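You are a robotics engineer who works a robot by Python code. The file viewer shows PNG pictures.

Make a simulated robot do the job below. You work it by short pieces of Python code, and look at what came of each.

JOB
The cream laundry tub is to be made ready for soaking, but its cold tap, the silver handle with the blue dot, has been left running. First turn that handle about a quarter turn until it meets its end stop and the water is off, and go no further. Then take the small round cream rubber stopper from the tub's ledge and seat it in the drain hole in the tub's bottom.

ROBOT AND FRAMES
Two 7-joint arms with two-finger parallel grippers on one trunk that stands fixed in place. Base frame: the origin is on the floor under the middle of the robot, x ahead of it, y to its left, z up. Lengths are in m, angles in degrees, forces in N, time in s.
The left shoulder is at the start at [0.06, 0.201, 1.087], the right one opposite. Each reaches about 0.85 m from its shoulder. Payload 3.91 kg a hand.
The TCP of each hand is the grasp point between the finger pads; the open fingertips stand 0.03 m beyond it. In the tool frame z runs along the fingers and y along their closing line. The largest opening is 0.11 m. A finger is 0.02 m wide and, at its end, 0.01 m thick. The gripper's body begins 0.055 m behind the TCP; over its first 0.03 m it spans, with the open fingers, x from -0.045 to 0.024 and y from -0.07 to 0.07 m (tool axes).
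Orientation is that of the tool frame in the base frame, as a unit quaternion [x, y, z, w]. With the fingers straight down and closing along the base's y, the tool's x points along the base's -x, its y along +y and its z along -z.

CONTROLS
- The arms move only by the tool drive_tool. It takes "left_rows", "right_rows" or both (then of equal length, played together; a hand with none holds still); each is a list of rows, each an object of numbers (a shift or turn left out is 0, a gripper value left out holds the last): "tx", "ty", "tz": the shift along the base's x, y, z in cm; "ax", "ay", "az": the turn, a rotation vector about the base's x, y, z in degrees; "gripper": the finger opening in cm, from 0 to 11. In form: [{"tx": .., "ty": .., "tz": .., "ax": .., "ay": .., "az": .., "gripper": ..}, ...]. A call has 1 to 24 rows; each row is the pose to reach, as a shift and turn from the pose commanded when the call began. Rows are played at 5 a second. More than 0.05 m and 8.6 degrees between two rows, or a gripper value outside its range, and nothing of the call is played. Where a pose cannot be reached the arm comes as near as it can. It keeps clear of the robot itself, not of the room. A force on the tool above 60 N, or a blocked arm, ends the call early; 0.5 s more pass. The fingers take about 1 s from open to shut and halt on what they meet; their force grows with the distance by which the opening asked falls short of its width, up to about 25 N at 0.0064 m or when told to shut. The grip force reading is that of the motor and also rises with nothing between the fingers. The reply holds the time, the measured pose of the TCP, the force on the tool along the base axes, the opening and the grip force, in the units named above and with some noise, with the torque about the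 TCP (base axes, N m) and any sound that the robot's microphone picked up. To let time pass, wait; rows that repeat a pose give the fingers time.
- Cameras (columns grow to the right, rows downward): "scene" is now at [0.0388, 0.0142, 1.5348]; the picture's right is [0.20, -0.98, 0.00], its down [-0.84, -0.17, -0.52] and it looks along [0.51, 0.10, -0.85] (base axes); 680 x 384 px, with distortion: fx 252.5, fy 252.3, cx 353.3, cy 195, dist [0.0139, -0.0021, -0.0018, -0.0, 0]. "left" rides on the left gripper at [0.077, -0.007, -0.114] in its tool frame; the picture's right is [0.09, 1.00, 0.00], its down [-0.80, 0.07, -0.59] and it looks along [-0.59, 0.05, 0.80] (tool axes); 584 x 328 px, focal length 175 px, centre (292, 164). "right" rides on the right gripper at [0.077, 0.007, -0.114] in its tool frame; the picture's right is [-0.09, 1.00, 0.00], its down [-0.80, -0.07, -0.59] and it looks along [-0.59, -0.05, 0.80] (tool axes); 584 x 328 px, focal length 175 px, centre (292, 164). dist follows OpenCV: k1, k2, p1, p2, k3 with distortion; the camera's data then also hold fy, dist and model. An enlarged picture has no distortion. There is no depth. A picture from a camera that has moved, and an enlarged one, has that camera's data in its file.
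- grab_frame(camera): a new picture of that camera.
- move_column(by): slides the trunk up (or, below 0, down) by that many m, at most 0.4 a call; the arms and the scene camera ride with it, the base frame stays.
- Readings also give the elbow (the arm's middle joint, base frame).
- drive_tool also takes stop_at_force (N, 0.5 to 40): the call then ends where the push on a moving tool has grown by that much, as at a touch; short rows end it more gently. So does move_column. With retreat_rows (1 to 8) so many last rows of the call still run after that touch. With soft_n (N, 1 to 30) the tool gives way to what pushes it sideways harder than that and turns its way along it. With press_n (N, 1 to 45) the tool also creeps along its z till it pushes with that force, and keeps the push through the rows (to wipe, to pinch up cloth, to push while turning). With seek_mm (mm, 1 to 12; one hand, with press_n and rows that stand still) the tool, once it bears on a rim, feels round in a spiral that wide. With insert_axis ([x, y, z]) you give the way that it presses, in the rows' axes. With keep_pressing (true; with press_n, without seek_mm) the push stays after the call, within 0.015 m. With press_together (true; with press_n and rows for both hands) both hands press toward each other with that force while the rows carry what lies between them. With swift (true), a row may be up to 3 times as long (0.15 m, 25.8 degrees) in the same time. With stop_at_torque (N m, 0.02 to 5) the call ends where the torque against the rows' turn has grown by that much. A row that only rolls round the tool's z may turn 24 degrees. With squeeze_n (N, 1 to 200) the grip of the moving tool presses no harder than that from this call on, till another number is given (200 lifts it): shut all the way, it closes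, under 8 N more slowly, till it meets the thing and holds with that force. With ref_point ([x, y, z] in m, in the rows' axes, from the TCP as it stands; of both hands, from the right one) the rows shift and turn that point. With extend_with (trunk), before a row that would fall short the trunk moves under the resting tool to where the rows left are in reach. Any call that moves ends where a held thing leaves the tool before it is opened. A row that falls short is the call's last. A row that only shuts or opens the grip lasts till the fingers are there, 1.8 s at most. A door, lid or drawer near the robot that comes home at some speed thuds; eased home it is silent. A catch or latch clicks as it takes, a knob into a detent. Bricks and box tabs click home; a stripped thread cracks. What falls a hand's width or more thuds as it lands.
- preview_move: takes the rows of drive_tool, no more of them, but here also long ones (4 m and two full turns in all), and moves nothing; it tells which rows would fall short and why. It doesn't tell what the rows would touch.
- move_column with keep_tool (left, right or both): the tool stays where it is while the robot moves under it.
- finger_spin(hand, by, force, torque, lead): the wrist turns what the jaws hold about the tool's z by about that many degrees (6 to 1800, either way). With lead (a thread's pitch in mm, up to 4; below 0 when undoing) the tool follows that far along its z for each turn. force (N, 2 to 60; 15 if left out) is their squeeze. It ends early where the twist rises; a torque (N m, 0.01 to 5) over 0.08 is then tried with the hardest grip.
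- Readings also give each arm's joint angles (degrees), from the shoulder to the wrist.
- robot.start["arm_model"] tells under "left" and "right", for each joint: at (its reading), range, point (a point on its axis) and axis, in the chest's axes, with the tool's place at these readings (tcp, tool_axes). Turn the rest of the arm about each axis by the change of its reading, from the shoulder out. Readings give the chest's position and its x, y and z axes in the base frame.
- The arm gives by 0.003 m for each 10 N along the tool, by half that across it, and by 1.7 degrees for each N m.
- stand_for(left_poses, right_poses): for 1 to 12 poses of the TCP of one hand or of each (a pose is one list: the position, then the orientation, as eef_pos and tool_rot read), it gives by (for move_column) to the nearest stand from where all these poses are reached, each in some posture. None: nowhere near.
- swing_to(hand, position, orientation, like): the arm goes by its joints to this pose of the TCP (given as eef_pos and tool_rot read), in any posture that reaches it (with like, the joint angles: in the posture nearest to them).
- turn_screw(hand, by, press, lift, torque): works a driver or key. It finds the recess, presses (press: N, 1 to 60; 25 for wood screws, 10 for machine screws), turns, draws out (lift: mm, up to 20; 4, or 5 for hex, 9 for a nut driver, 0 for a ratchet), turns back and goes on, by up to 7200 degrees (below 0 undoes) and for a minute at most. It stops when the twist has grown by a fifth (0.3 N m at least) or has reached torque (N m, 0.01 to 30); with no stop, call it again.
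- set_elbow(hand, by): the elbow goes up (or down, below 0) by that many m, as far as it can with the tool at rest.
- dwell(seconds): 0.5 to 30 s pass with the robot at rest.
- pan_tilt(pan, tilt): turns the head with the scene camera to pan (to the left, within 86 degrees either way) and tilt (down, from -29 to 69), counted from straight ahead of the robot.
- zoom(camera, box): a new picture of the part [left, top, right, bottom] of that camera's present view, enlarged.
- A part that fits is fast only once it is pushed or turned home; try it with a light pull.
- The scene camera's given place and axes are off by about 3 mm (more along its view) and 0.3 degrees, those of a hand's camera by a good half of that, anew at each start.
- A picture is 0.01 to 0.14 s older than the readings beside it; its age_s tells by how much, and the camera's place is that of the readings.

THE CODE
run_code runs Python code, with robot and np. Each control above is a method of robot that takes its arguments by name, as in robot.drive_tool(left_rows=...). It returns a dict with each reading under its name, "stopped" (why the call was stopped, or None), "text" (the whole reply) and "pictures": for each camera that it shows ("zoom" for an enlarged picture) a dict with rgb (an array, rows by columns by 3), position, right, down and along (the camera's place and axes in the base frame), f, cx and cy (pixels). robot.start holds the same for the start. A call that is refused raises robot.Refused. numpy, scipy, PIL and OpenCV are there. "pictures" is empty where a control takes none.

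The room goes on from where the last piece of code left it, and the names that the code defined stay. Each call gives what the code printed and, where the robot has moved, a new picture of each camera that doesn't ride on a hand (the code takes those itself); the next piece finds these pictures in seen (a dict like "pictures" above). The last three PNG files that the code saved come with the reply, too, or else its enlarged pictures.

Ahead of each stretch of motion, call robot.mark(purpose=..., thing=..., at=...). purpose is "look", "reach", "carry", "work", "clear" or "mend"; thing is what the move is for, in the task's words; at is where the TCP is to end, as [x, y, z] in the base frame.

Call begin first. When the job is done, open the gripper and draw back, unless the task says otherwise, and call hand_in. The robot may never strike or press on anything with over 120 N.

Request:
begin()

```text
The code runs in /workdir/runs/start0.
time: 0.0
left_eef_pos: [0.3426, 0.2859, 1.2404]
left_tool_rot: [0.0, 1.0, 0.0, -0.001]
left_contact_force: [-0.1, 0.5, 0.1]
left_moment: [-0.03, 0.01, 0.01]
left_grip_width: 0.1098
left_grip_force: 0.0
left_joint angles: [1.6, -4.5, 9.7, 89.1, -19.3, 97.8, 5.8]
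left_elbow: [0.033, 0.3155, 1.4056]
right_eef_pos: [0.3742, -0.0475, 1.2197]
right_tool_rot: [0.0, 1.0, 0.0, 0.0]
right_contact_force: [0.5, 0.6, 0.4]
right_moment: [0.0, -0.01, 0.01]
right_grip_width: 0.1099
right_grip_force: 0.1
right_joint angles: [-40.6, 17.3, -1.1, 83.3, -15.0, 92.4, 40.6]
right_elbow: [0.1357, -0.2507, 1.4126]
trunk travel left (down, up): [-0.531, 0.059]
chest position: [0.0014, 0.0001, 1.0874]
chest axes: [[1.0, 0.0, -0.0011], [0.0, 1.0, -0.0005], [0.0011, 0.0005, 1.0]]
head pan, tilt: [11.3, 58.4]
at 0 s; pictures: scene
```

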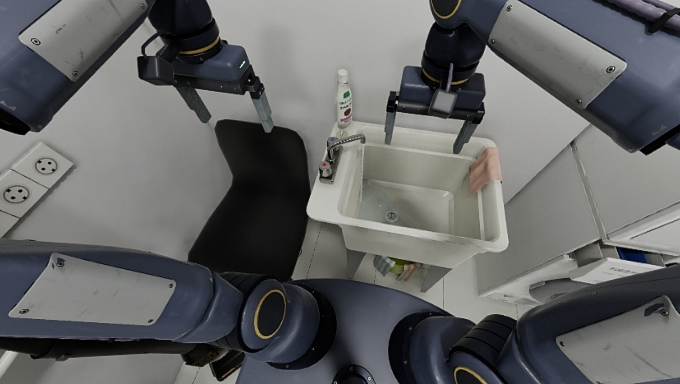

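```python
from PIL import Image
import cv2
def save(p,name,scale=1):
    im=Image.fromarray(p['rgb'])
    if scale!=1: im=im.resize((im.width*scale,im.height*scale),Image.LANCZOS)
    im.save(name)
print(robot.start.keys())
print(robot.start['arm_model'])
z1=robot.zoom(camera='scene',box=[290,90,530,280]); print(z1['text'])
p=z1['pictures']['zoom']; print({k:v for k,v in p.items() if k!='rgb'}, p['rgb'].shape)
save(p,'z1.png')
z2=robot.zoom(camera='scene',box=[295,115,385,205])
save(z2['pictures']['zoom'],'z2.png')
r0=robot.grab_frame(camera='right')
l0=robot.grab_frame(camera='left')
Image.fromarray(np.vstack([l0['pictures']['left']['rgb'],r0['pictures']['right']['rgb']])).resize((1168,1312),Image.LANCZOS).save('hands.png')
```

```text
dict_keys(['stopped', 'text', 'time', 'left_eef_pos', 'left_tool_rot', 'left_contact_force', 'left_moment', 'left_grip_width', 'left_grip_force', 'left_joint angles', 'left_elbow', 'right_eef_pos', 'right_tool_rot', 'right_contact_force', 'right_moment', 'right_grip_width', 'right_grip_force', 'right_joint angles', 'right_elbow', 'trunk travel left (down, up)', 'chest position', 'chest axes', 'head pan, tilt', 'pictures', 'arm_model'])
{'left': {'at': [1.56, -4.45, 9.65, 89.08, -19.29, 97.77, 5.83], 'range': [[-129.0, 129.0], [-84.0, 118.0], [-147.0, 147.0], [2.0, 152.0], [-164.0, 164.0], [-115.0, 115.0], [-172.0, 172.0]], 'point': [[0.0589, 0.1457, -0.1508], [0.0588, 0.2009, 0.0004], [0.0508, 0.2353, 0.0954], [0.0322, 0.3156, 0.3172], [0.1306, 0.3055, 0.3308], [0.3397, 0.2842, 0.3597], [0.3397, 0.2842, 0.2897]], 'axis': [[-0.0011, 0.3424, 0.9396], [-0.0269, 0.9392, -0.3423], [0.0787, -0.3394, -0.9374], [0.1406, 0.9346, -0.3266], [-0.9856, 0.1006, -0.1363], [0.1015, 0.9948, 0.0007], [-0.0012, -0.0006, 1.0]], 'slides': [False, False, False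, False, False, False, False], 'tcp': [0.3399, 0.2843, 0.1547], 'tool_axes': [[-1.0, -0.0001, -0.0012], [-0.0001, 1.0, 0.0006], [0.0012, 0.0006, -1.0]]}, 'right': {'at': [-40.64, 17.31, -1.12, 83.26, -15.0, 92.42, 40.61], 'range': [[-129.0, 129.0], [-84.0, 118.0], [-147.0, 147.0], [2.0, 152.0], [-164.0, 164.0], [-115.0, 115.0], [-172.0, 172.0]], 'point': [[0.0589, -0.1467, -0.151], [0.0588, -0.202, 0.0002], [0.0816, -0.2167, 0.0979], [0.1347, -0.2512, 0.3258], [0.2104, -0.1863, 0.3302], [0.3714, -0.0484, 0.3394], [0.3714, -0.0483, 0.2694]], 'axis': [[0.0011, 0.3434, -0.9392], [-0.6516, 0.7127, 0.2598], [0.2247, -0.1458, 0.9635], [-0.6372, 0.7261, 0.2585], [0.7585, 0.6502, 0.0434], [-0.6509, 0.7592, 0.0], [0.0009, 0.0008, -1.0]], 'slides': [False, False, False, False, False, False, False], 'tcp': [0.3716, -0.0482, 0.1344], 'tool_axes': [[-1.0, 0.0, -0.0009], [0.0, 1.0, 0.0008], [0.0009, 0.0008, -1.0]]}}
2.03 times; it has an f, cx and cy of its own
{'position': array([0.0389, 0.0142, 1.5348]), 'right': array([ 1.957e-01, -9.807e-01,  3.000e-04]), 'down': array([-0.8361, -0.167 , -0.5225]), 'along': array([ 0.5125,  0.102 , -0.8526]), 'f': 512.6, 'cx': 225.9, 'cy': 212.2, 'age_s': 0.132} (385, 680, 3)
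at 3 s; pictures: z1.png, z2.png, hands.png
```

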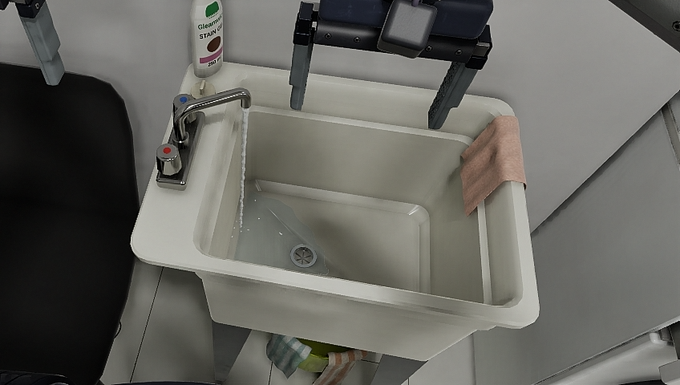

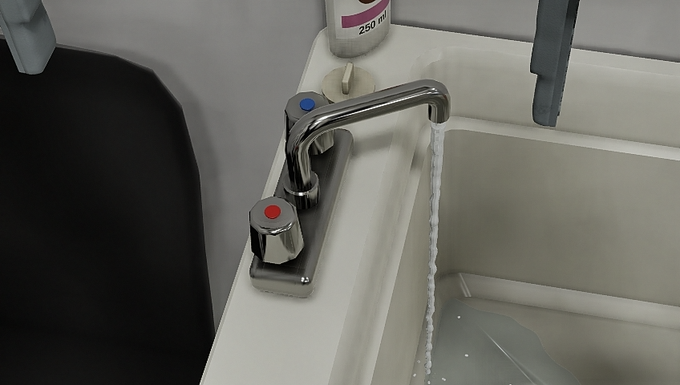

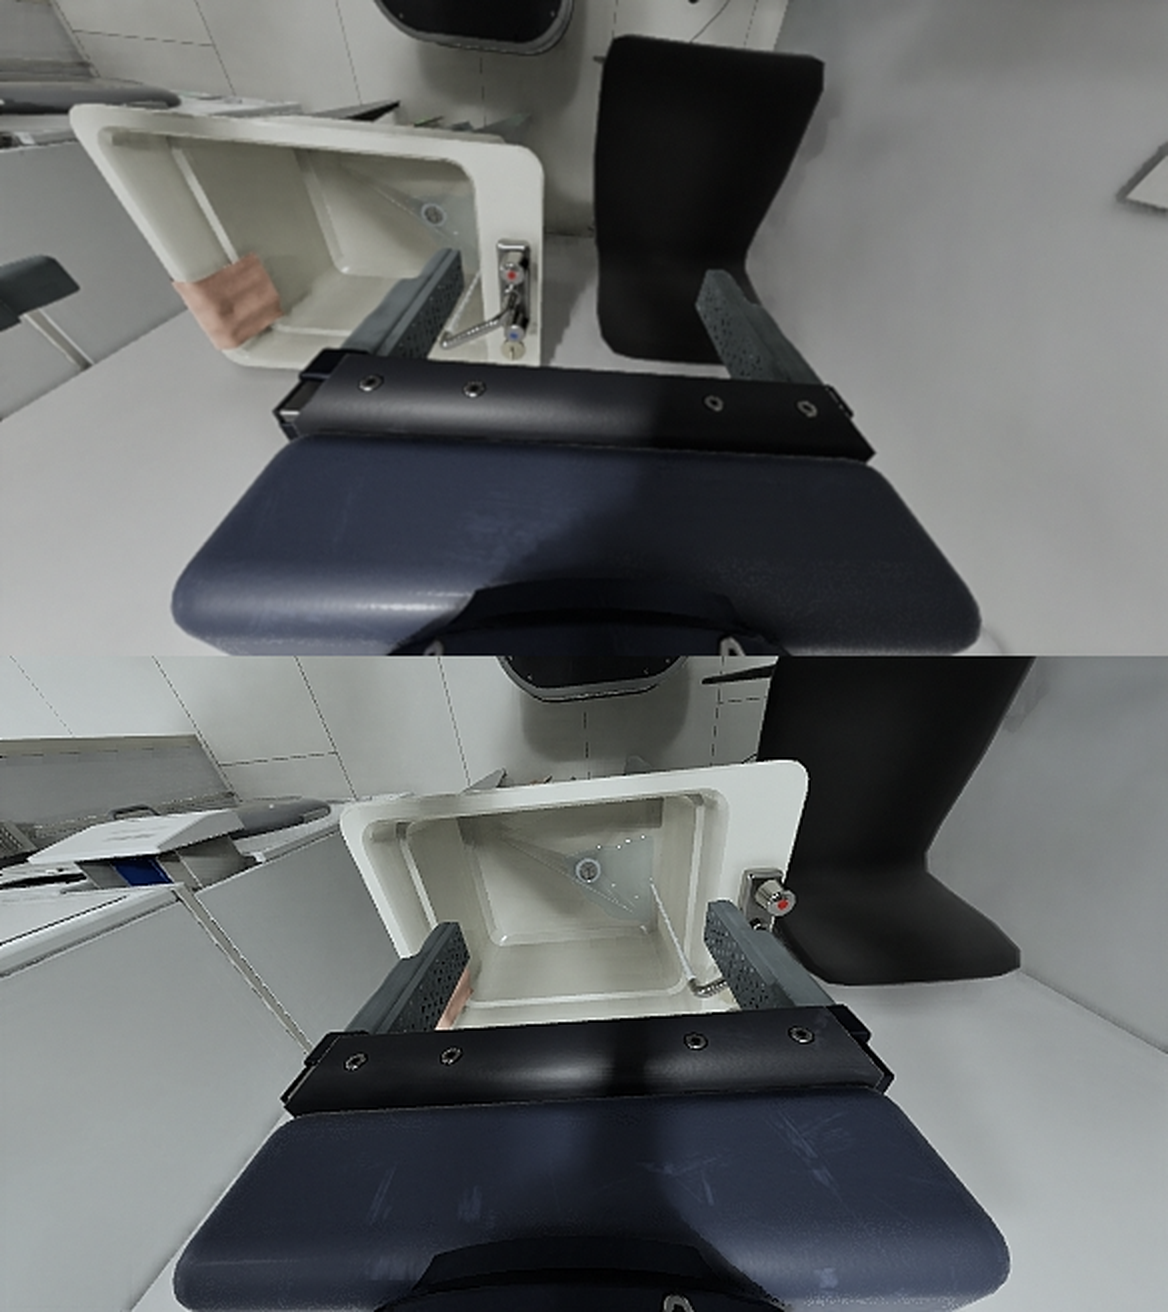

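```python
def Z(cam,box):
    return robot.zoom(camera=cam,box=box)['pictures']['zoom']
def info(p): return {k:(np.round(v,4) if k!='rgb' else v.shape) for k,v in p.items()}
s_tap=Z('scene',[310,115,370,185]); print(info(s_tap)); save(s_tap,'a.png',2)
l_tap=Z('left',[215,115,295,185]); print(info(l_tap)); save(l_tap,'b.png',2)
r_tap=Z('right',[330,100,410,175]); print(info(r_tap)); save(r_tap,'c.png',2)
```

```text
{'position': array([0.0388, 0.0142, 1.5348]), 'right': array([ 1.957e-01, -9.807e-01,  3.000e-04]), 'down': array([-0.8361, -0.167 , -0.5225]), 'along': array([ 0.5125,  0.102 , -0.8526]), 'f': np.float64(1392.2), 'cx': np.float64(413.1), 'cy': np.float64(439.9), 'age_s': np.float64(0.116), 'rgb': (385, 680, 3)}
{'position': array([0.2665, 0.2793, 1.355 ]), 'right': array([-0.0891,  0.996 , -0.0017]), 'down': array([0.8026, 0.0728, 0.592 ]), 'along': array([ 0.5898,  0.0514, -0.8059]), 'f': np.float64(820.2), 'cx': np.float64(465.4), 'cy': np.float64(229.6), 'age_s': np.float64(0.105), 'rgb': (328, 584, 3)}
{'position': array([ 0.2986, -0.0402,  1.3344]), 'right': array([ 0.0882,  0.9961, -0.0011]), 'down': array([ 0.8021, -0.0704,  0.5931]), 'along': array([ 0.5908, -0.0532, -0.8051]), 'f': np.float64(765.5), 'cx': np.float64(-49.1), 'cy': np.float64(279.9), 'age_s': np.float64(0.117), 'rgb': (328, 584, 3)}
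at 6 s; pictures: a.png, b.png, c.png
```

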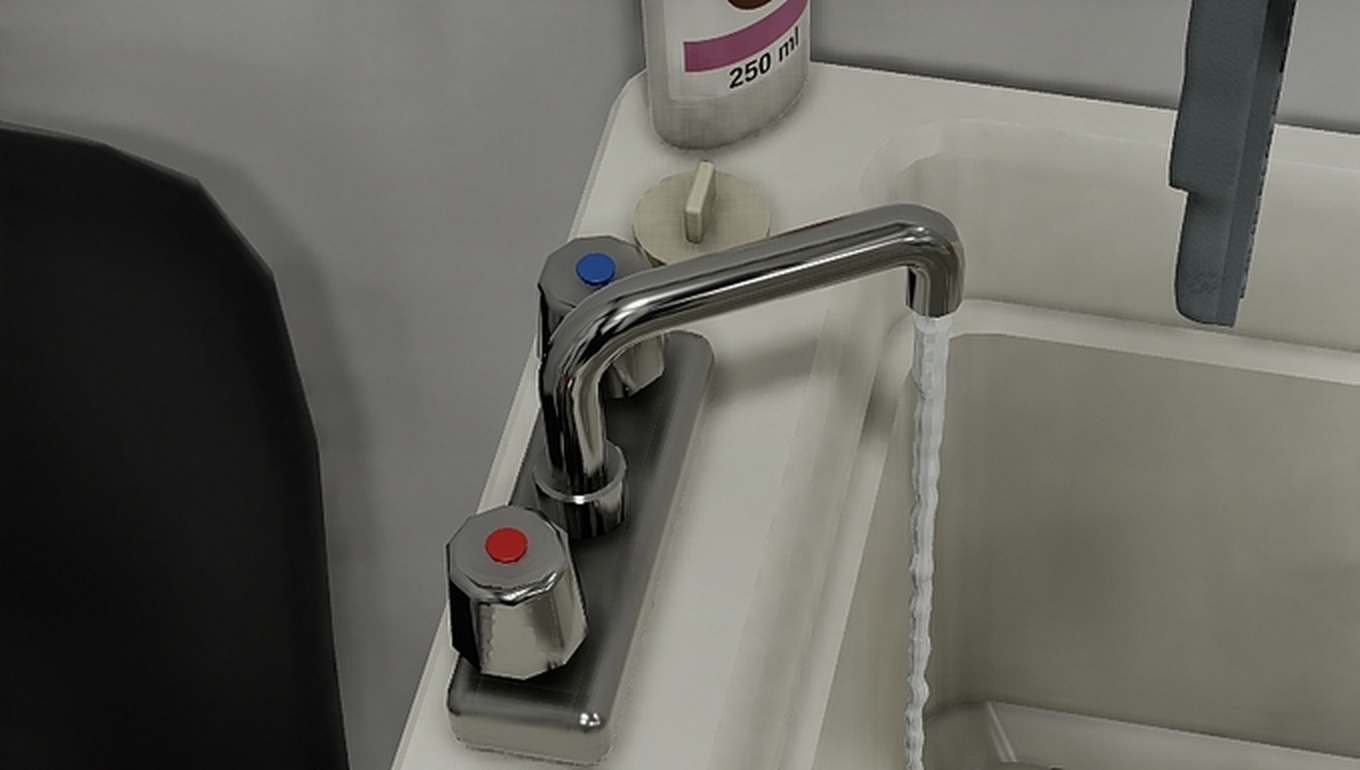

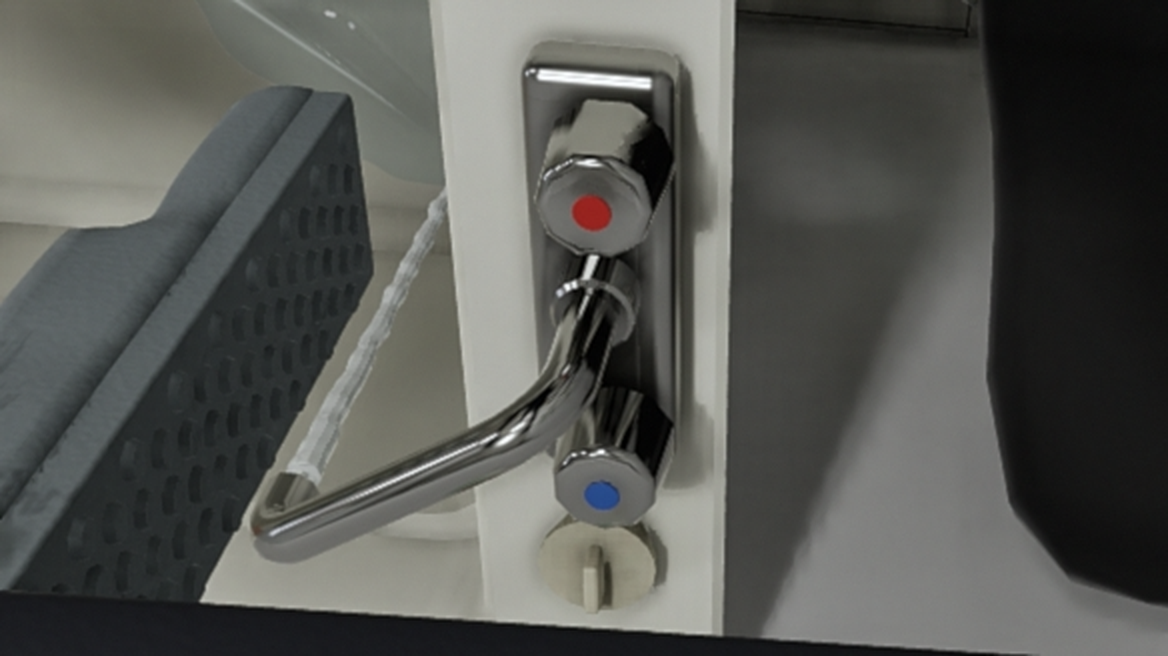

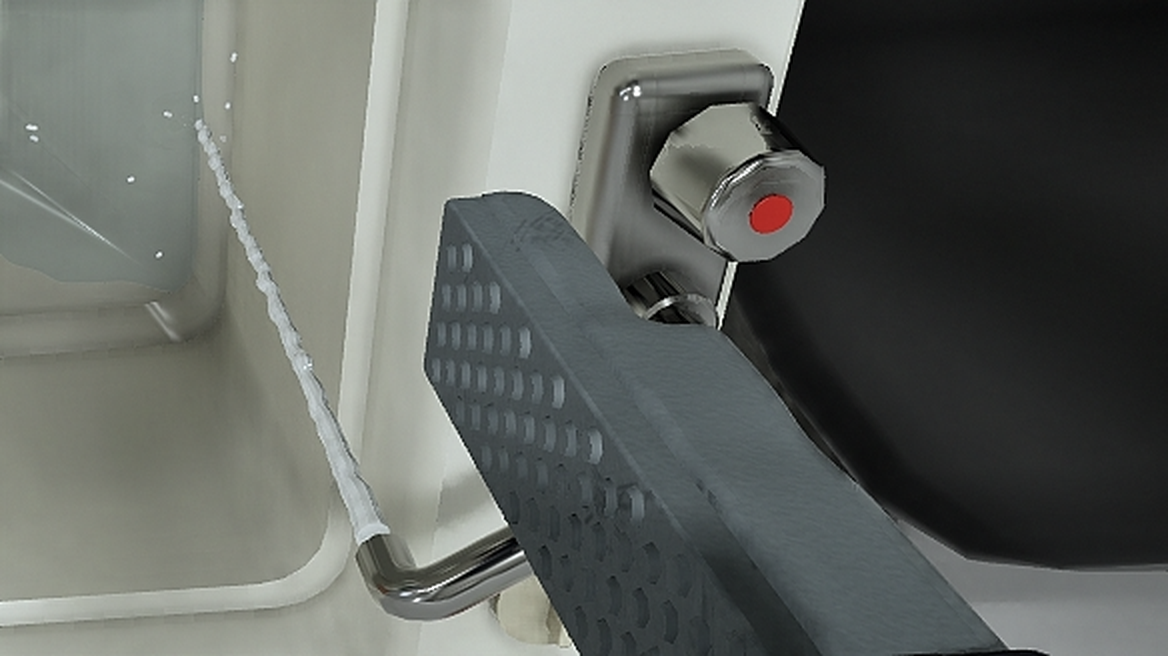

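```python
np.set_printoptions(precision=4,suppress=True)
def ray(p,u,v,s=1):
    if s!=1:
        u=(u+0.5)/s-0.5; v=(v+0.5)/s-0.5
    d=np.array(p['along'])+np.array(p['right'])*(u-p['cx'])/p['f']+np.array(p['down'])*(v-p['cy'])/p['f']
    return np.array(p['position']),d/np.linalg.norm(d)
def tri(*rays):
    A=np.zeros((3,3));b=np.zeros(3)
    for o,d in rays:
        M=np.eye(3)-np.outer(d,d);A+=M;b+=M@o
    x=np.linalg.solve(A,b)
    return x,[round(float(np.linalg.norm(np.cross(x-o,d))),4) for o,d in rays]
def atz(r,z):
    o,d=r; return o+d*(z-o[2])/d[2]
def proj(p,X,s=1):
    d=np.array(X)-p['position']; w=d@p['along']
    return (np.array([p['cx']+p['f']*(d@p['right'])/w,p['cy']+p['f']*(d@p['down'])/w])+0.5)*s-0.5
print('red',tri(ray(s_tap,506,544,2),ray(l_tap,591,213,2),ray(r_tap,771,214,2)))
print('red LR',tri(ray(l_tap,591,213,2),ray(r_tap,771,214,2)))
print('red SL',tri(ray(s_tap,506,544,2),ray(l_tap,591,213,2)))
print('blue',tri(ray(s_tap,596,267,2),ray(l_tap,601,495,2)))
print('stopper disc',tri(ray(s_tap,701,217,2),ray(l_tap,598,562,2)))
print('tab near top',tri(ray(s_tap,693,209,2),ray(l_tap,591,568,2)))
print('tab far top',tri(ray(s_tap,707,163,2),ray(l_tap,591,611,2)))
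print('spout out',tri(ray(s_tap,934,310,2),ray(l_tap,298,481,2),ray(r_tap,378,541,2)))
print('spout top',tri(ray(s_tap,925,235,2),ray(l_tap,277,535,2),ray(r_tap,405,595,2)))
print('collar',tri(ray(s_tap,580,468,2),ray(l_tap,592,317,2)))
print('spout bend',tri(ray(s_tap,585,345,2),ray(l_tap,555,400,2)))
s_dr=Z('scene',[365,195,425,235]); save(s_dr,'a.png',2)
l_dr=Z('left',[190,90,250,125]); 
r_dr=Z('right',[265,90,325,125]); 
Image.fromarray(np.vstack([l_dr['rgb'],r_dr['rgb']])).resize((1168,1312),Image.LANCZOS).save('b.png')
s_bot=Z('scene',[310,60,380,150]); save(s_bot,'c.png',2)
```

```text
red (array([0.5058, 0.198 , 0.9124]), [0.0019, 0.0019, 0.0012])
red LR (array([0.5062, 0.1971, 0.9126]), [0.0013, 0.0013])
red SL (array([0.5043, 0.1984, 0.9154]), [0.0016, 0.0016])
blue (array([0.6097, 0.1983, 0.9177]), [0.0012, 0.0012])
stopper disc (array([0.687 , 0.1857, 0.8635]), [0.0002, 0.0002])
tab near top (array([0.6781, 0.1857, 0.8767]), [0.0008, 0.0008])
tab far top (array([0.6981, 0.1854, 0.8784]), [0.0011, 0.0011])
spout out (array([0.6174, 0.0952, 0.911 ]), [0.0014, 0.0019, 0.002])
spout top (array([0.6179, 0.0977, 0.9403]), [0.0026, 0.0013, 0.0025])
collar (array([0.558 , 0.1923, 0.8875]), [0.002, 0.002])
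spout bend (array([0.5602, 0.1884, 0.937 ]), [0.0001, 0.0001])
at 10 s; pictures: a.png, b.png, c.png
```

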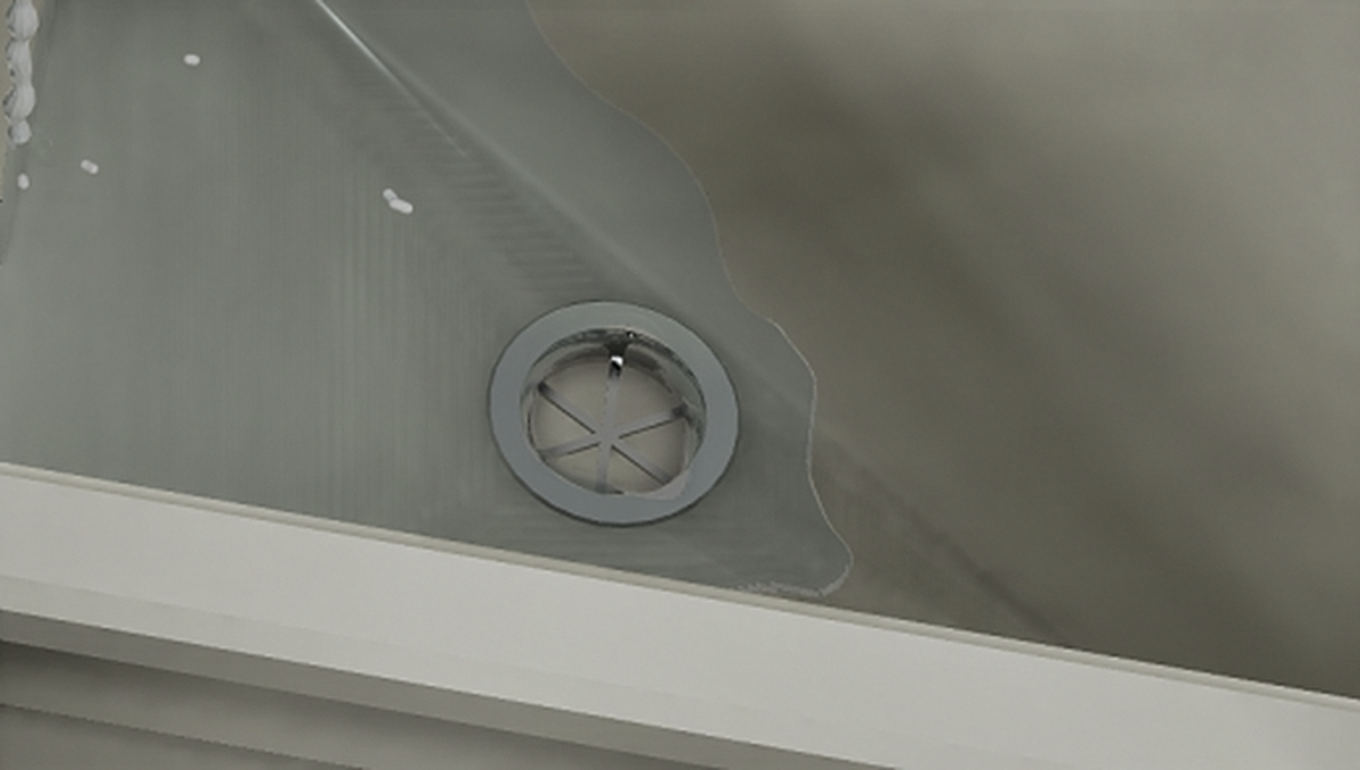

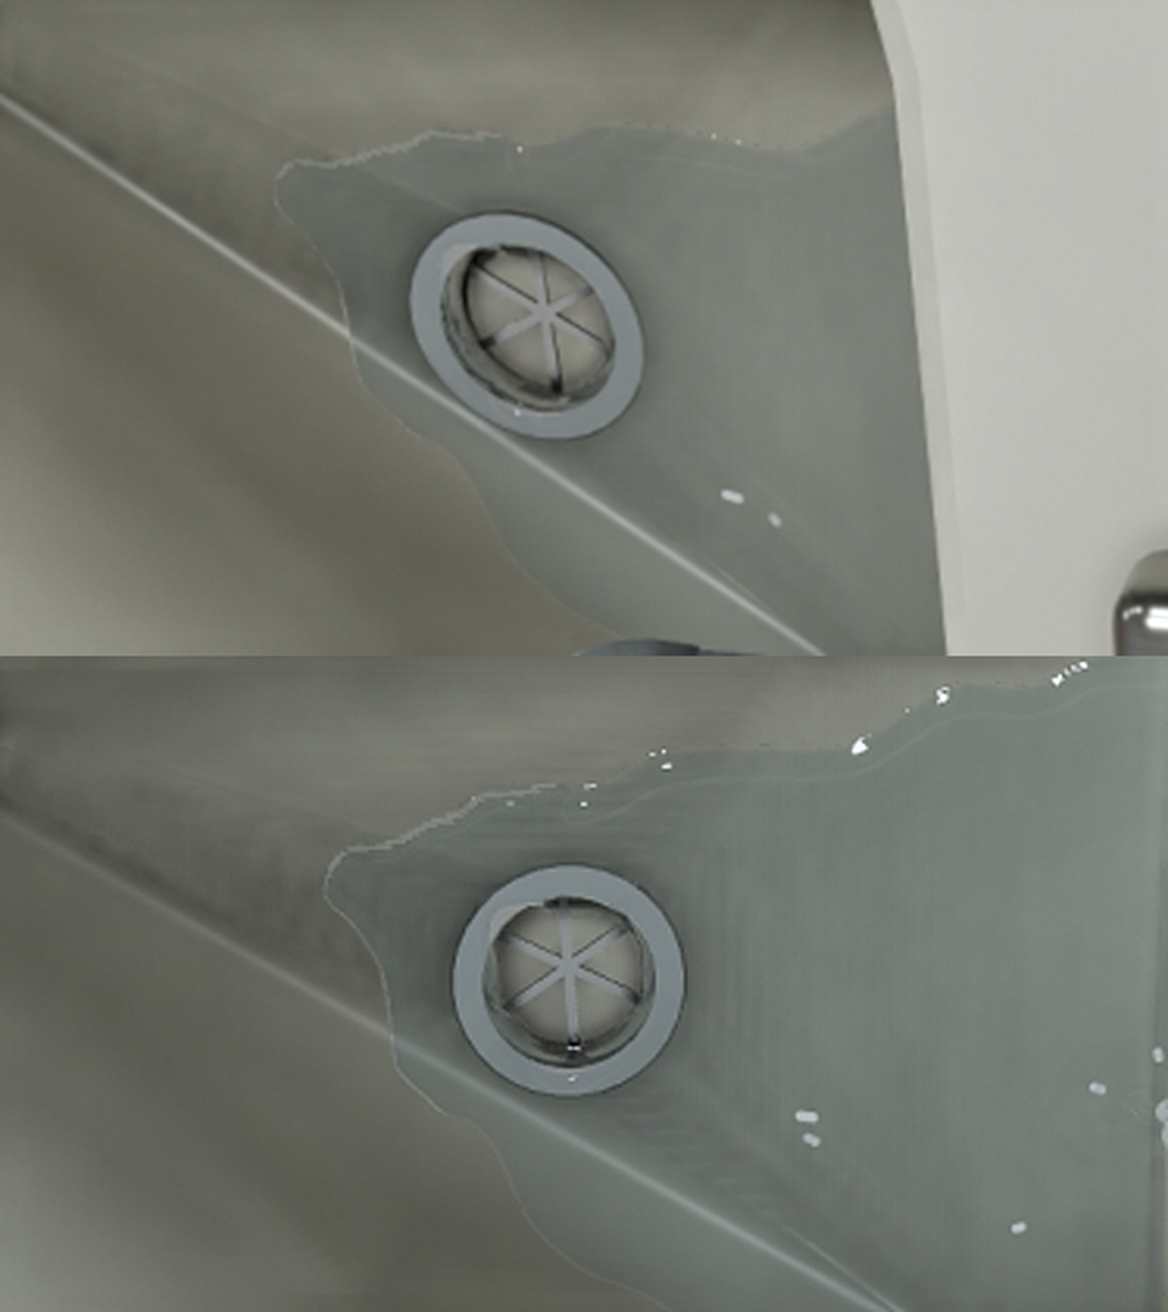

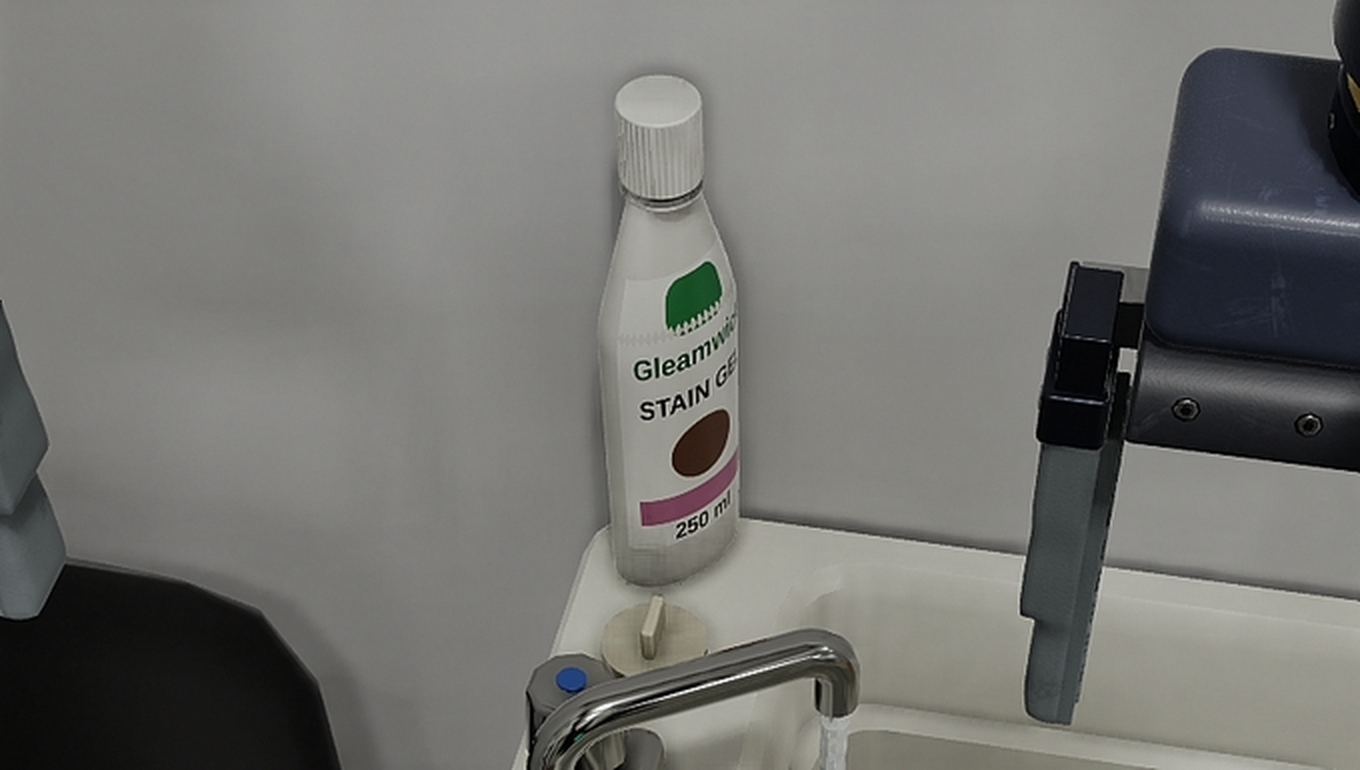

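```python
print('drain rim',tri(ray(s_dr,614,412,2),ray(l_dr,527,325,2),ray(r_dr,569,980-656,2)))
print('drain rim LR',tri(ray(l_dr,527,325,2),ray(r_dr,569,980-656,2)))
print('drain star',tri(ray(s_dr,608,437,2),ray(l_dr,545,314,2),ray(r_dr,568,966-656,2)))
D=tri(ray(s_dr,614,412,2),ray(l_dr,527,325,2),ray(r_dr,569,980-656,2))[0]
print('outer',atz(ray(r_dr,453,324,2),D[2]),atz(ray(r_dr,686,324,2),D[2]))
print('inner',atz(ray(r_dr,484,324,2),D[2]),atz(ray(r_dr,655,324,2),D[2]))
print('stopper dia',atz(ray(s_tap,633,217,2),0.8635),atz(ray(s_tap,770,217,2),0.8635))
# plate
print('plate corner',tri(ray(s_tap,605,760,2),ray(l_tap,535,43,2),ray(r_tap,603,62,2)))
zl=0.85
for n,(u,v) in dict(bl=(615,570),bf=(650,587),br=(738,540),cornerL=(607,527),edge=(740,517),edge2=(1360,600)).items(): print(n,atz(ray(s_bot,u,v,2),zl))
o,d=ray(s_bot,658,100,2)
for x in (0.74,0.75,0.76,0.77): print('cap',o+d*(x-o[0])/d[0])
p=z1['pictures']['zoom']
for n,(u,v) in dict(fl=(132,255),fr=(535,325),br=(510,100),bl=(195,62),ifl=(197,252),ifr=(520,305),ibr=(495,108),ibl=(240,78)).items(): print(n,atz(ray(p,u,v),zl))
# knob
print('knob top',atz(ray(s_tap,448,550,2),0.908),atz(ray(s_tap,569,550,2),0.908))
print('knob bot',atz(ray(s_tap,450,625,2),0.875),atz(ray(s_tap,588,625,2),0.875))
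print('knob bot c',tri(ray(s_tap,519,625,2),ray(l_tap,611,158,2),ray(r_tap,718,172,2)))
g=Z('scene',[370,0,510,170]); save(g,'a.png',2)
g2=Z('scene',[120,0,290,150]); save(g2,'b.png',2)
s_st=Z('scene',[325,125,360,150]); save(s_st,'c.png',2)
```

```text
drain rim (array([ 0.5719, -0.0545,  0.5206]), [0.0004, 0.0026, 0.0024])
drain rim LR (array([ 0.572 , -0.0547,  0.5207]), [0.0025, 0.0025])
drain star (array([ 0.5732, -0.0549,  0.5062]), [0.0008, 0.0032, 0.0025])
outer [ 0.5669 -0.0836  0.5206] [ 0.572  -0.0259  0.5206]
inner [ 0.5675 -0.0759  0.5206] [ 0.5713 -0.0336  0.5206]
stopper dia [0.6824 0.2078 0.8635] [0.6913 0.1633 0.8635]
plate corner (array([0.4815, 0.169 , 0.8457]), [0.0008, 0.0019, 0.0018])
bl [0.7375 0.2151 0.85  ]
bf [0.7303 0.1976 0.85  ]
br [0.7666 0.1655 0.85  ]
cornerL [0.7632 0.2248 0.85  ]
edge [0.7812 0.1676 0.85  ]
edge2 [ 0.7834 -0.1087  0.85  ]
cap [0.74   0.1878 1.0735]
cap [0.75   0.1903 1.0669]
cap [0.76   0.1928 1.0603]
cap [0.77   0.1953 1.0538]
fl [0.3497 0.2187 0.85  ]
fr [ 0.355  -0.3582  0.85  ]
br [ 0.7848 -0.3616  0.85  ]
bl [0.7689 0.2198 0.85  ]
ifl [0.3736 0.1249 0.85  ]
ifr [ 0.3812 -0.3408  0.85  ]
ibr [ 0.7595 -0.3335  0.85  ]
ibl [0.7438 0.1278 0.85  ]
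knob top [0.5026 0.2165 0.908 ] [0.5094 0.1827 0.908 ]
knob bot [0.5001 0.2192 0.875 ] [0.5081 0.1793 0.875 ]
knob bot c (array([0.5066, 0.1982, 0.8747]), [0.0023, 0.0015, 0.0008])
at 14 s; pictures: a.png, b.png, c.png
```

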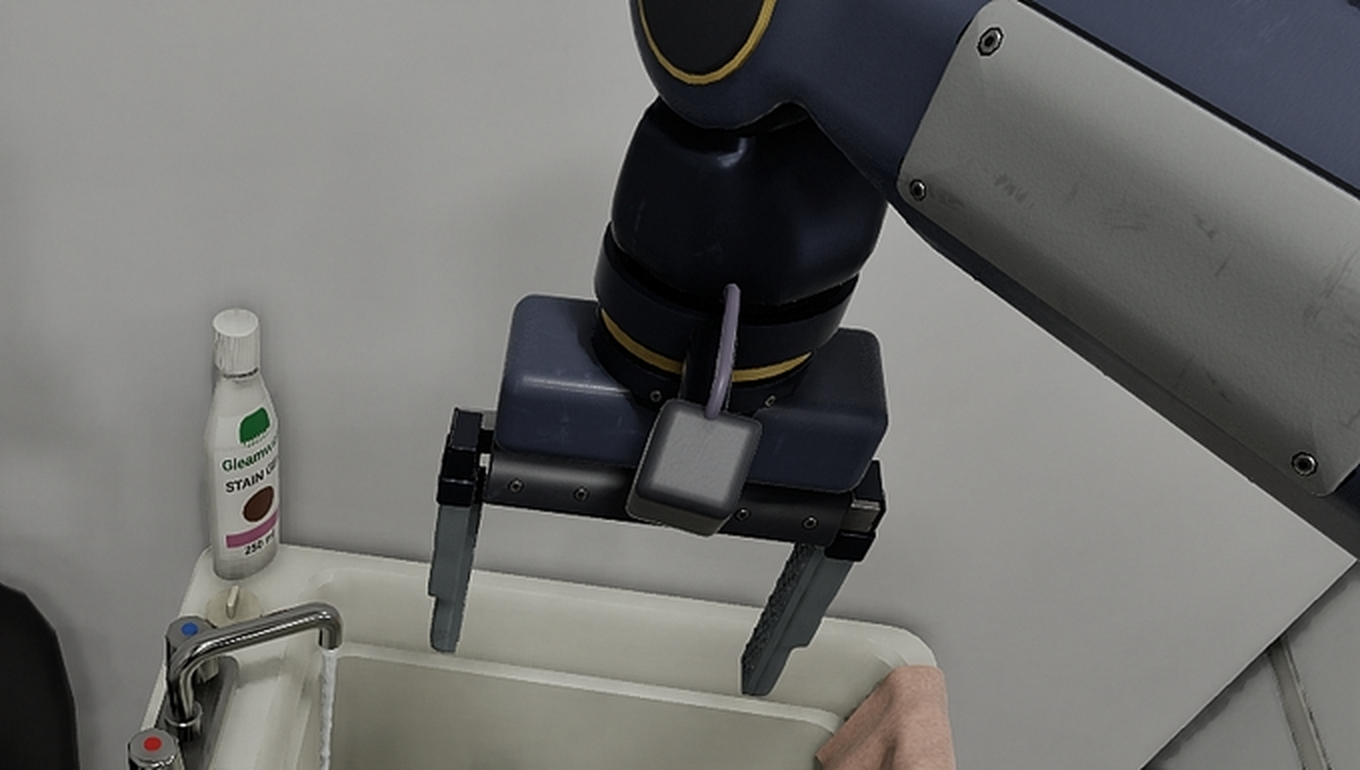

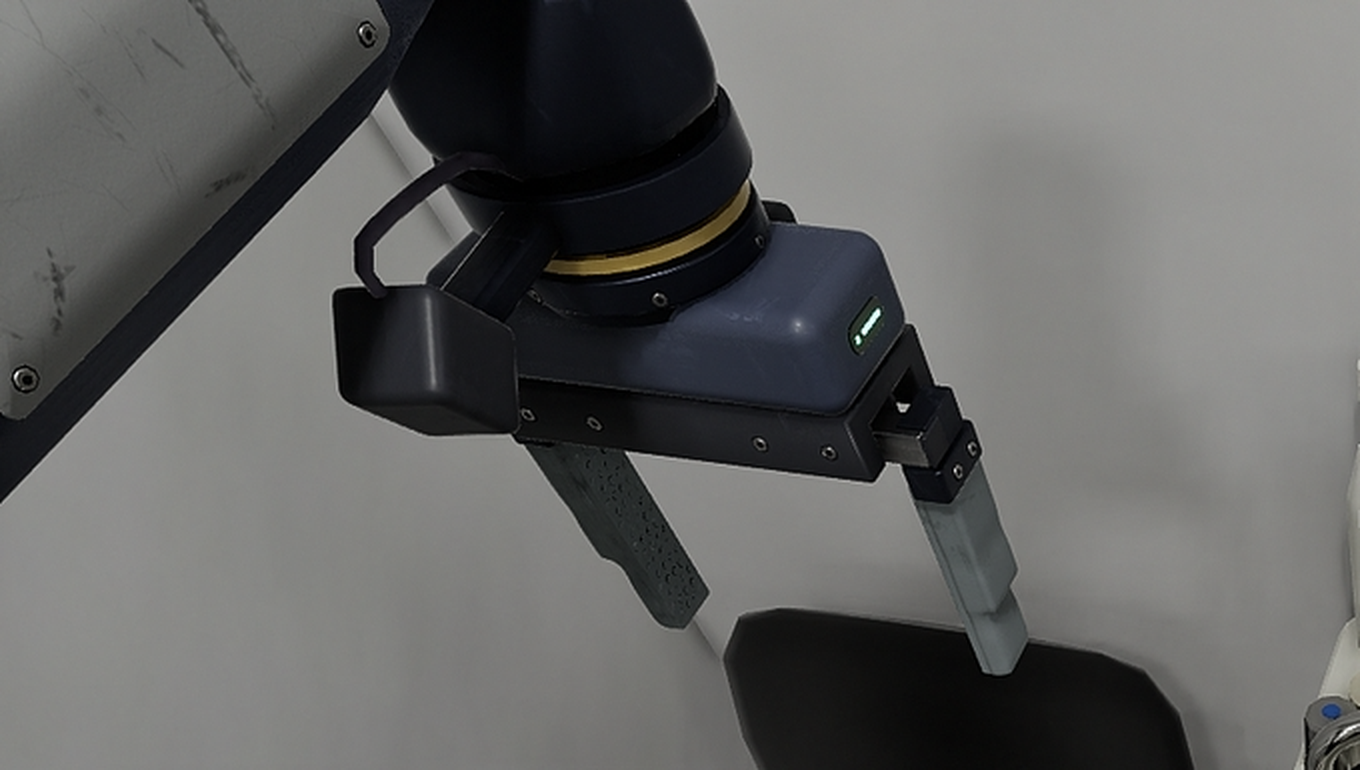

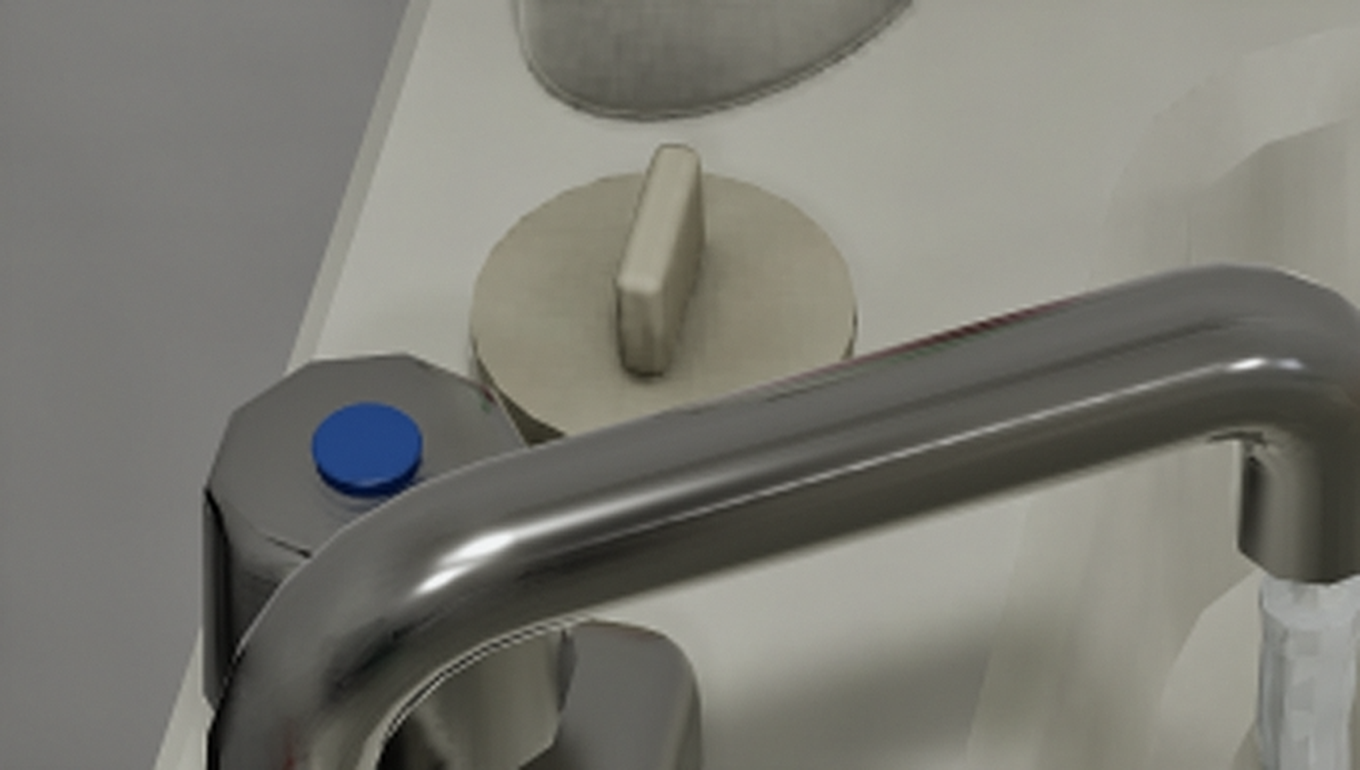

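```python
from scipy.spatial.transform import Rotation as Rot
from PIL import ImageDraw
R0=Rot.from_quat([0,1,0,0])
def boxpts(lo,hi):
    return np.array([[x,y,z] for x in (lo[0],hi[0]) for y in (lo[1],hi[1]) for z in (lo[2],hi[2])])
E=[(0,1),(2,3),(4,5),(6,7),(0,2),(1,3),(4,6),(5,7),(0,4),(1,5),(2,6),(3,7)]
def cambox(sgn,h=0.015,d0=0.0,d1=0.03):
    c=np.array([0.077,-0.007*sgn,-0.114]); r=np.array([0.09*sgn,1,0]); dn=np.array([-0.8,0.07*sgn,-0.59]); al=np.array([-0.59,0.05*sgn,0.8])
    B=boxpts((-h,-h,-d1),(h,h,-d0)); return c+B@np.array([r,dn,al])
def draw(p,boxes,pos,R,name,s=2):
    im=Image.fromarray(p['rgb']).resize((p['rgb'].shape[1]*s,p['rgb'].shape[0]*s),Image.LANCZOS); d=ImageDraw.Draw(im)
    for B in boxes:
        W=[proj(p,pos+R.apply(b),s) for b in B]
        for i,j in E: d.line([tuple(W[i]),tuple(W[j])],fill=(255,60,60),width=1)
    im.save(name)
def fingers(w):
    o=[]
    for sg in (1,-1):
        o.append(boxpts((-0.01,sg*w/2,0.005),(0.01,sg*(w/2+0.01),0.03)))
        o.append(boxpts((-0.01,sg*w/2,-0.045),(0.01,sg*(w/2+0.014),0.005)))
    return o
body=[boxpts((-0.045,-0.07,-0.085),(0.024,0.07,-0.055))]
draw(g,fingers(0.11)+body+[cambox(-1)],np.array(robot.start['right_eef_pos']),R0,'a.png')
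draw(g2,fingers(0.11)+body+[cambox(1)],np.array(robot.start['left_eef_pos']),R0,'b.png')
c=atz(ray(s_st,367,445,2),0.915); print(c)
V=np.array([atz(ray(s_st,u,v,2),0.908) for u,v in [(207,485),(232,412),(312,360),(408,353),(492,387)]]); print(V)
for i in range(4):
    e=V[i+1]-V[i]; print(np.degrees(np.arctan2(e[1],e[0]))+90,np.linalg.norm(e))
l_k=Z('left',[245,158,271,180]); save(l_k,'c.png',2)
```

```text
[0.6101 0.199  0.915 ]
[[0.6074 0.2167 0.908 ]
 [0.6184 0.2167 0.908 ]
 [0.6277 0.21   0.908 ]
 [0.6308 0.1999 0.908 ]
 [0.6276 0.1897 0.908 ]]
89.99783331209694 0.010977816127242091
54.10925868292627 0.01141340840236638
17.016464152236892 0.010542365860706724
-17.12002872676483 0.010685637979212525
at 16 s; pictures: a.png, b.png, c.png
```

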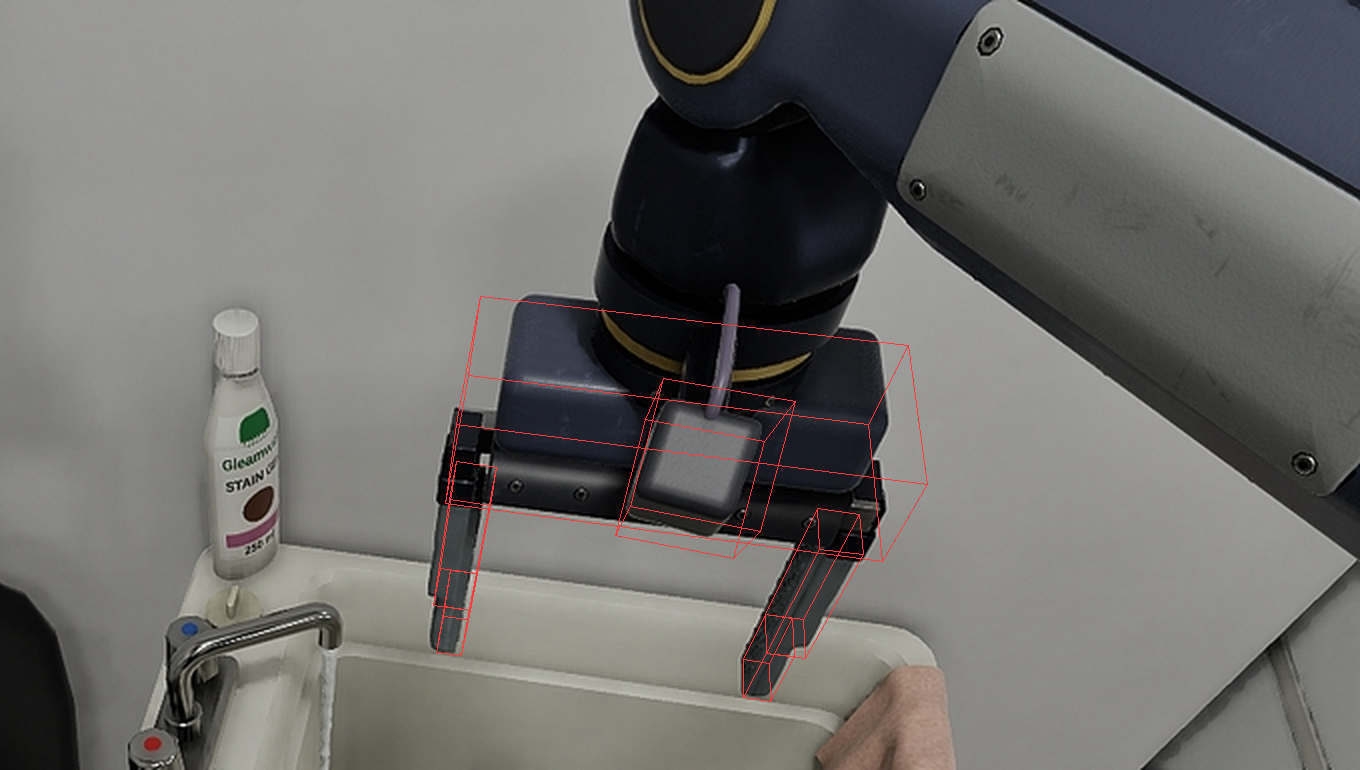

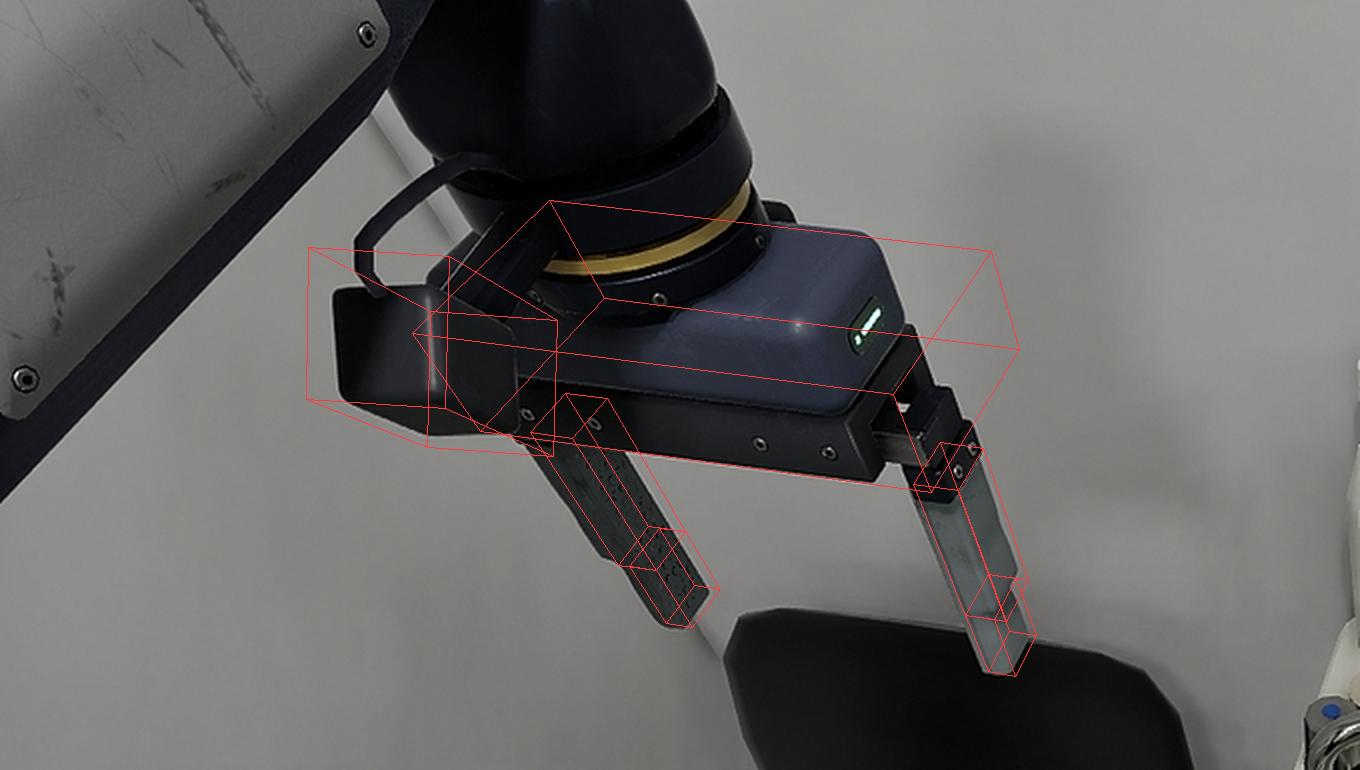

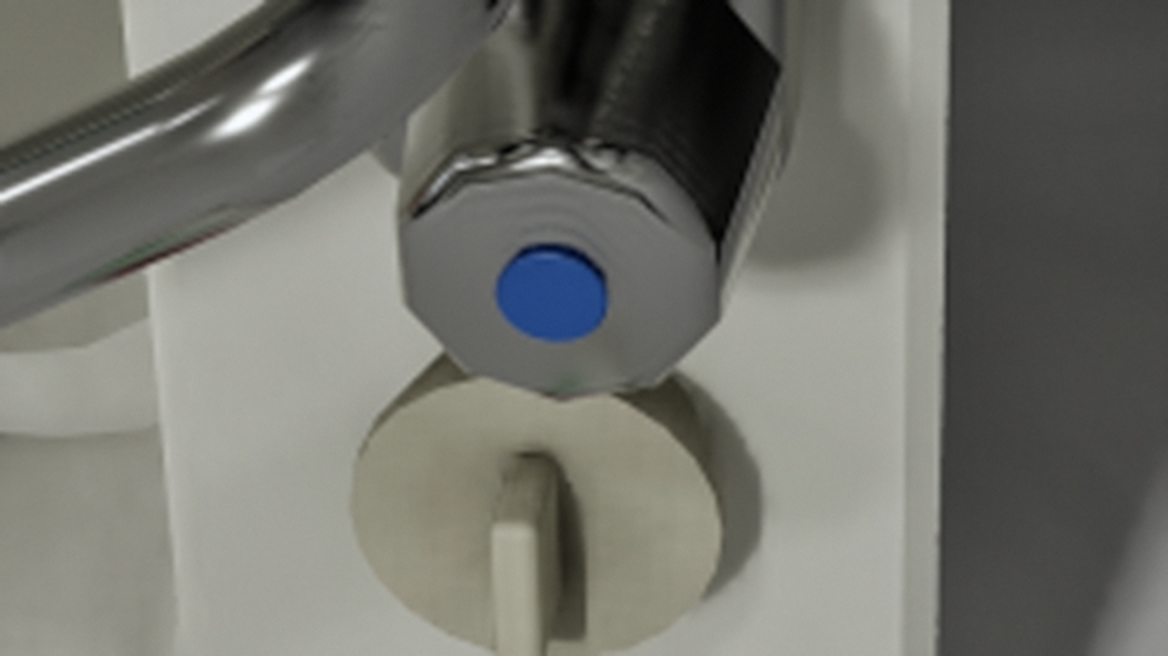

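```python
def ori(yaw=0,tilt=0):
    # tilt>0: wrist leans back toward the robot (fingers point forward)
    return Rot.from_euler('z',yaw,degrees=True)*Rot.from_euler('y',-tilt,degrees=True)*R0
cmd={'p':np.array(robot.start['left_eef_pos']),'R':Rot.from_quat(robot.start['left_tool_rot'])}
def rows_of(poses):
    out=[]
    for q in poses:
        p,R=q[0],q[1]
        t=(np.array(p)-cmd['p'])*100; a=(R*cmd['R'].inv()).as_rotvec(degrees=True)
        r=dict(tx=float(t[0]),ty=float(t[1]),tz=float(t[2]),ax=float(a[0]),ay=float(a[1]),az=float(a[2]))
        if len(q)>2 and q[2] is not None: r['gripper']=float(q[2])
        out.append(r)
    return out
def bez(P,t):
    P=[np.array(p,float) for p in P]
    while len(P)>1: P=[(1-t)*a+t*b for a,b in zip(P[:-1],P[1:])]
    return P[0]
def ease(t): return t*t*(3-2*t)
def path(P,Ra,Rb,n,g=None,g0=None):
    ts=np.linspace(0,1,400); X=np.array([bez(P,t) for t in ts]); s=np.r_[0,np.cumsum(np.linalg.norm(np.diff(X,axis=0),axis=1))]
    rv=(Rb*Ra.inv()).as_rotvec(); o=[]
    for i in range(1,n+1):
        e=ease(i/n); t=np.interp(e*s[-1],s,ts) if s[-1]>1e-6 else e
        o.append((bez(P,t),Rot.from_rotvec(rv*e)*Ra,None if g is None else (g if g0 is None else g0+(g-g0)*e)))
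    return o
def go(poses,**kw):
    r=robot.drive_tool(left_rows=rows_of(poses),**kw)
    if r['stopped'] is None:
        cmd['p']=np.array(poses[-1][0]); cmd['R']=poses[-1][1]
    else:
        cmd['p']=np.array(r['left_eef_pos']); cmd['R']=Rot.from_quat(r['left_tool_rot'])
    print(r['text']); print('rot',(Rot.from_quat(r['left_tool_rot'])*R0.inv()).as_euler('ZYX',degrees=True))
    return r
P1=path([cmd['p'],[0.60,0.20,1.14],[0.611,0.198,1.005]],cmd['R'],ori(72),15,4.8,11)
print(robot.preview_move(left_rows=rows_of(P1+[([0.611,0.198,0.92],ori(72)),([0.611,0.198,0.92],ori(-20)),([0.611,0.198,0.99],ori(-20)),([0.67,0.186,0.97],ori(0,12)),([0.68,0.186,0.896],ori(0,12)),([0.67,0.186,0.97],ori(0,12)),([0.62,-0.04,0.97],ori(0,12)),([0.565,-0.055,0.556],ori(0,12))]))['text'])
print(robot.stand_for(left_poses=[[0.68,0.186,0.896]+list(ori(0,12).as_quat()),[0.565,-0.055,0.55]+list(ori(0,12).as_quat())])['text'])
```

```text
every row is in reach
by: -0.1
at 19 s; pictures: scene
```

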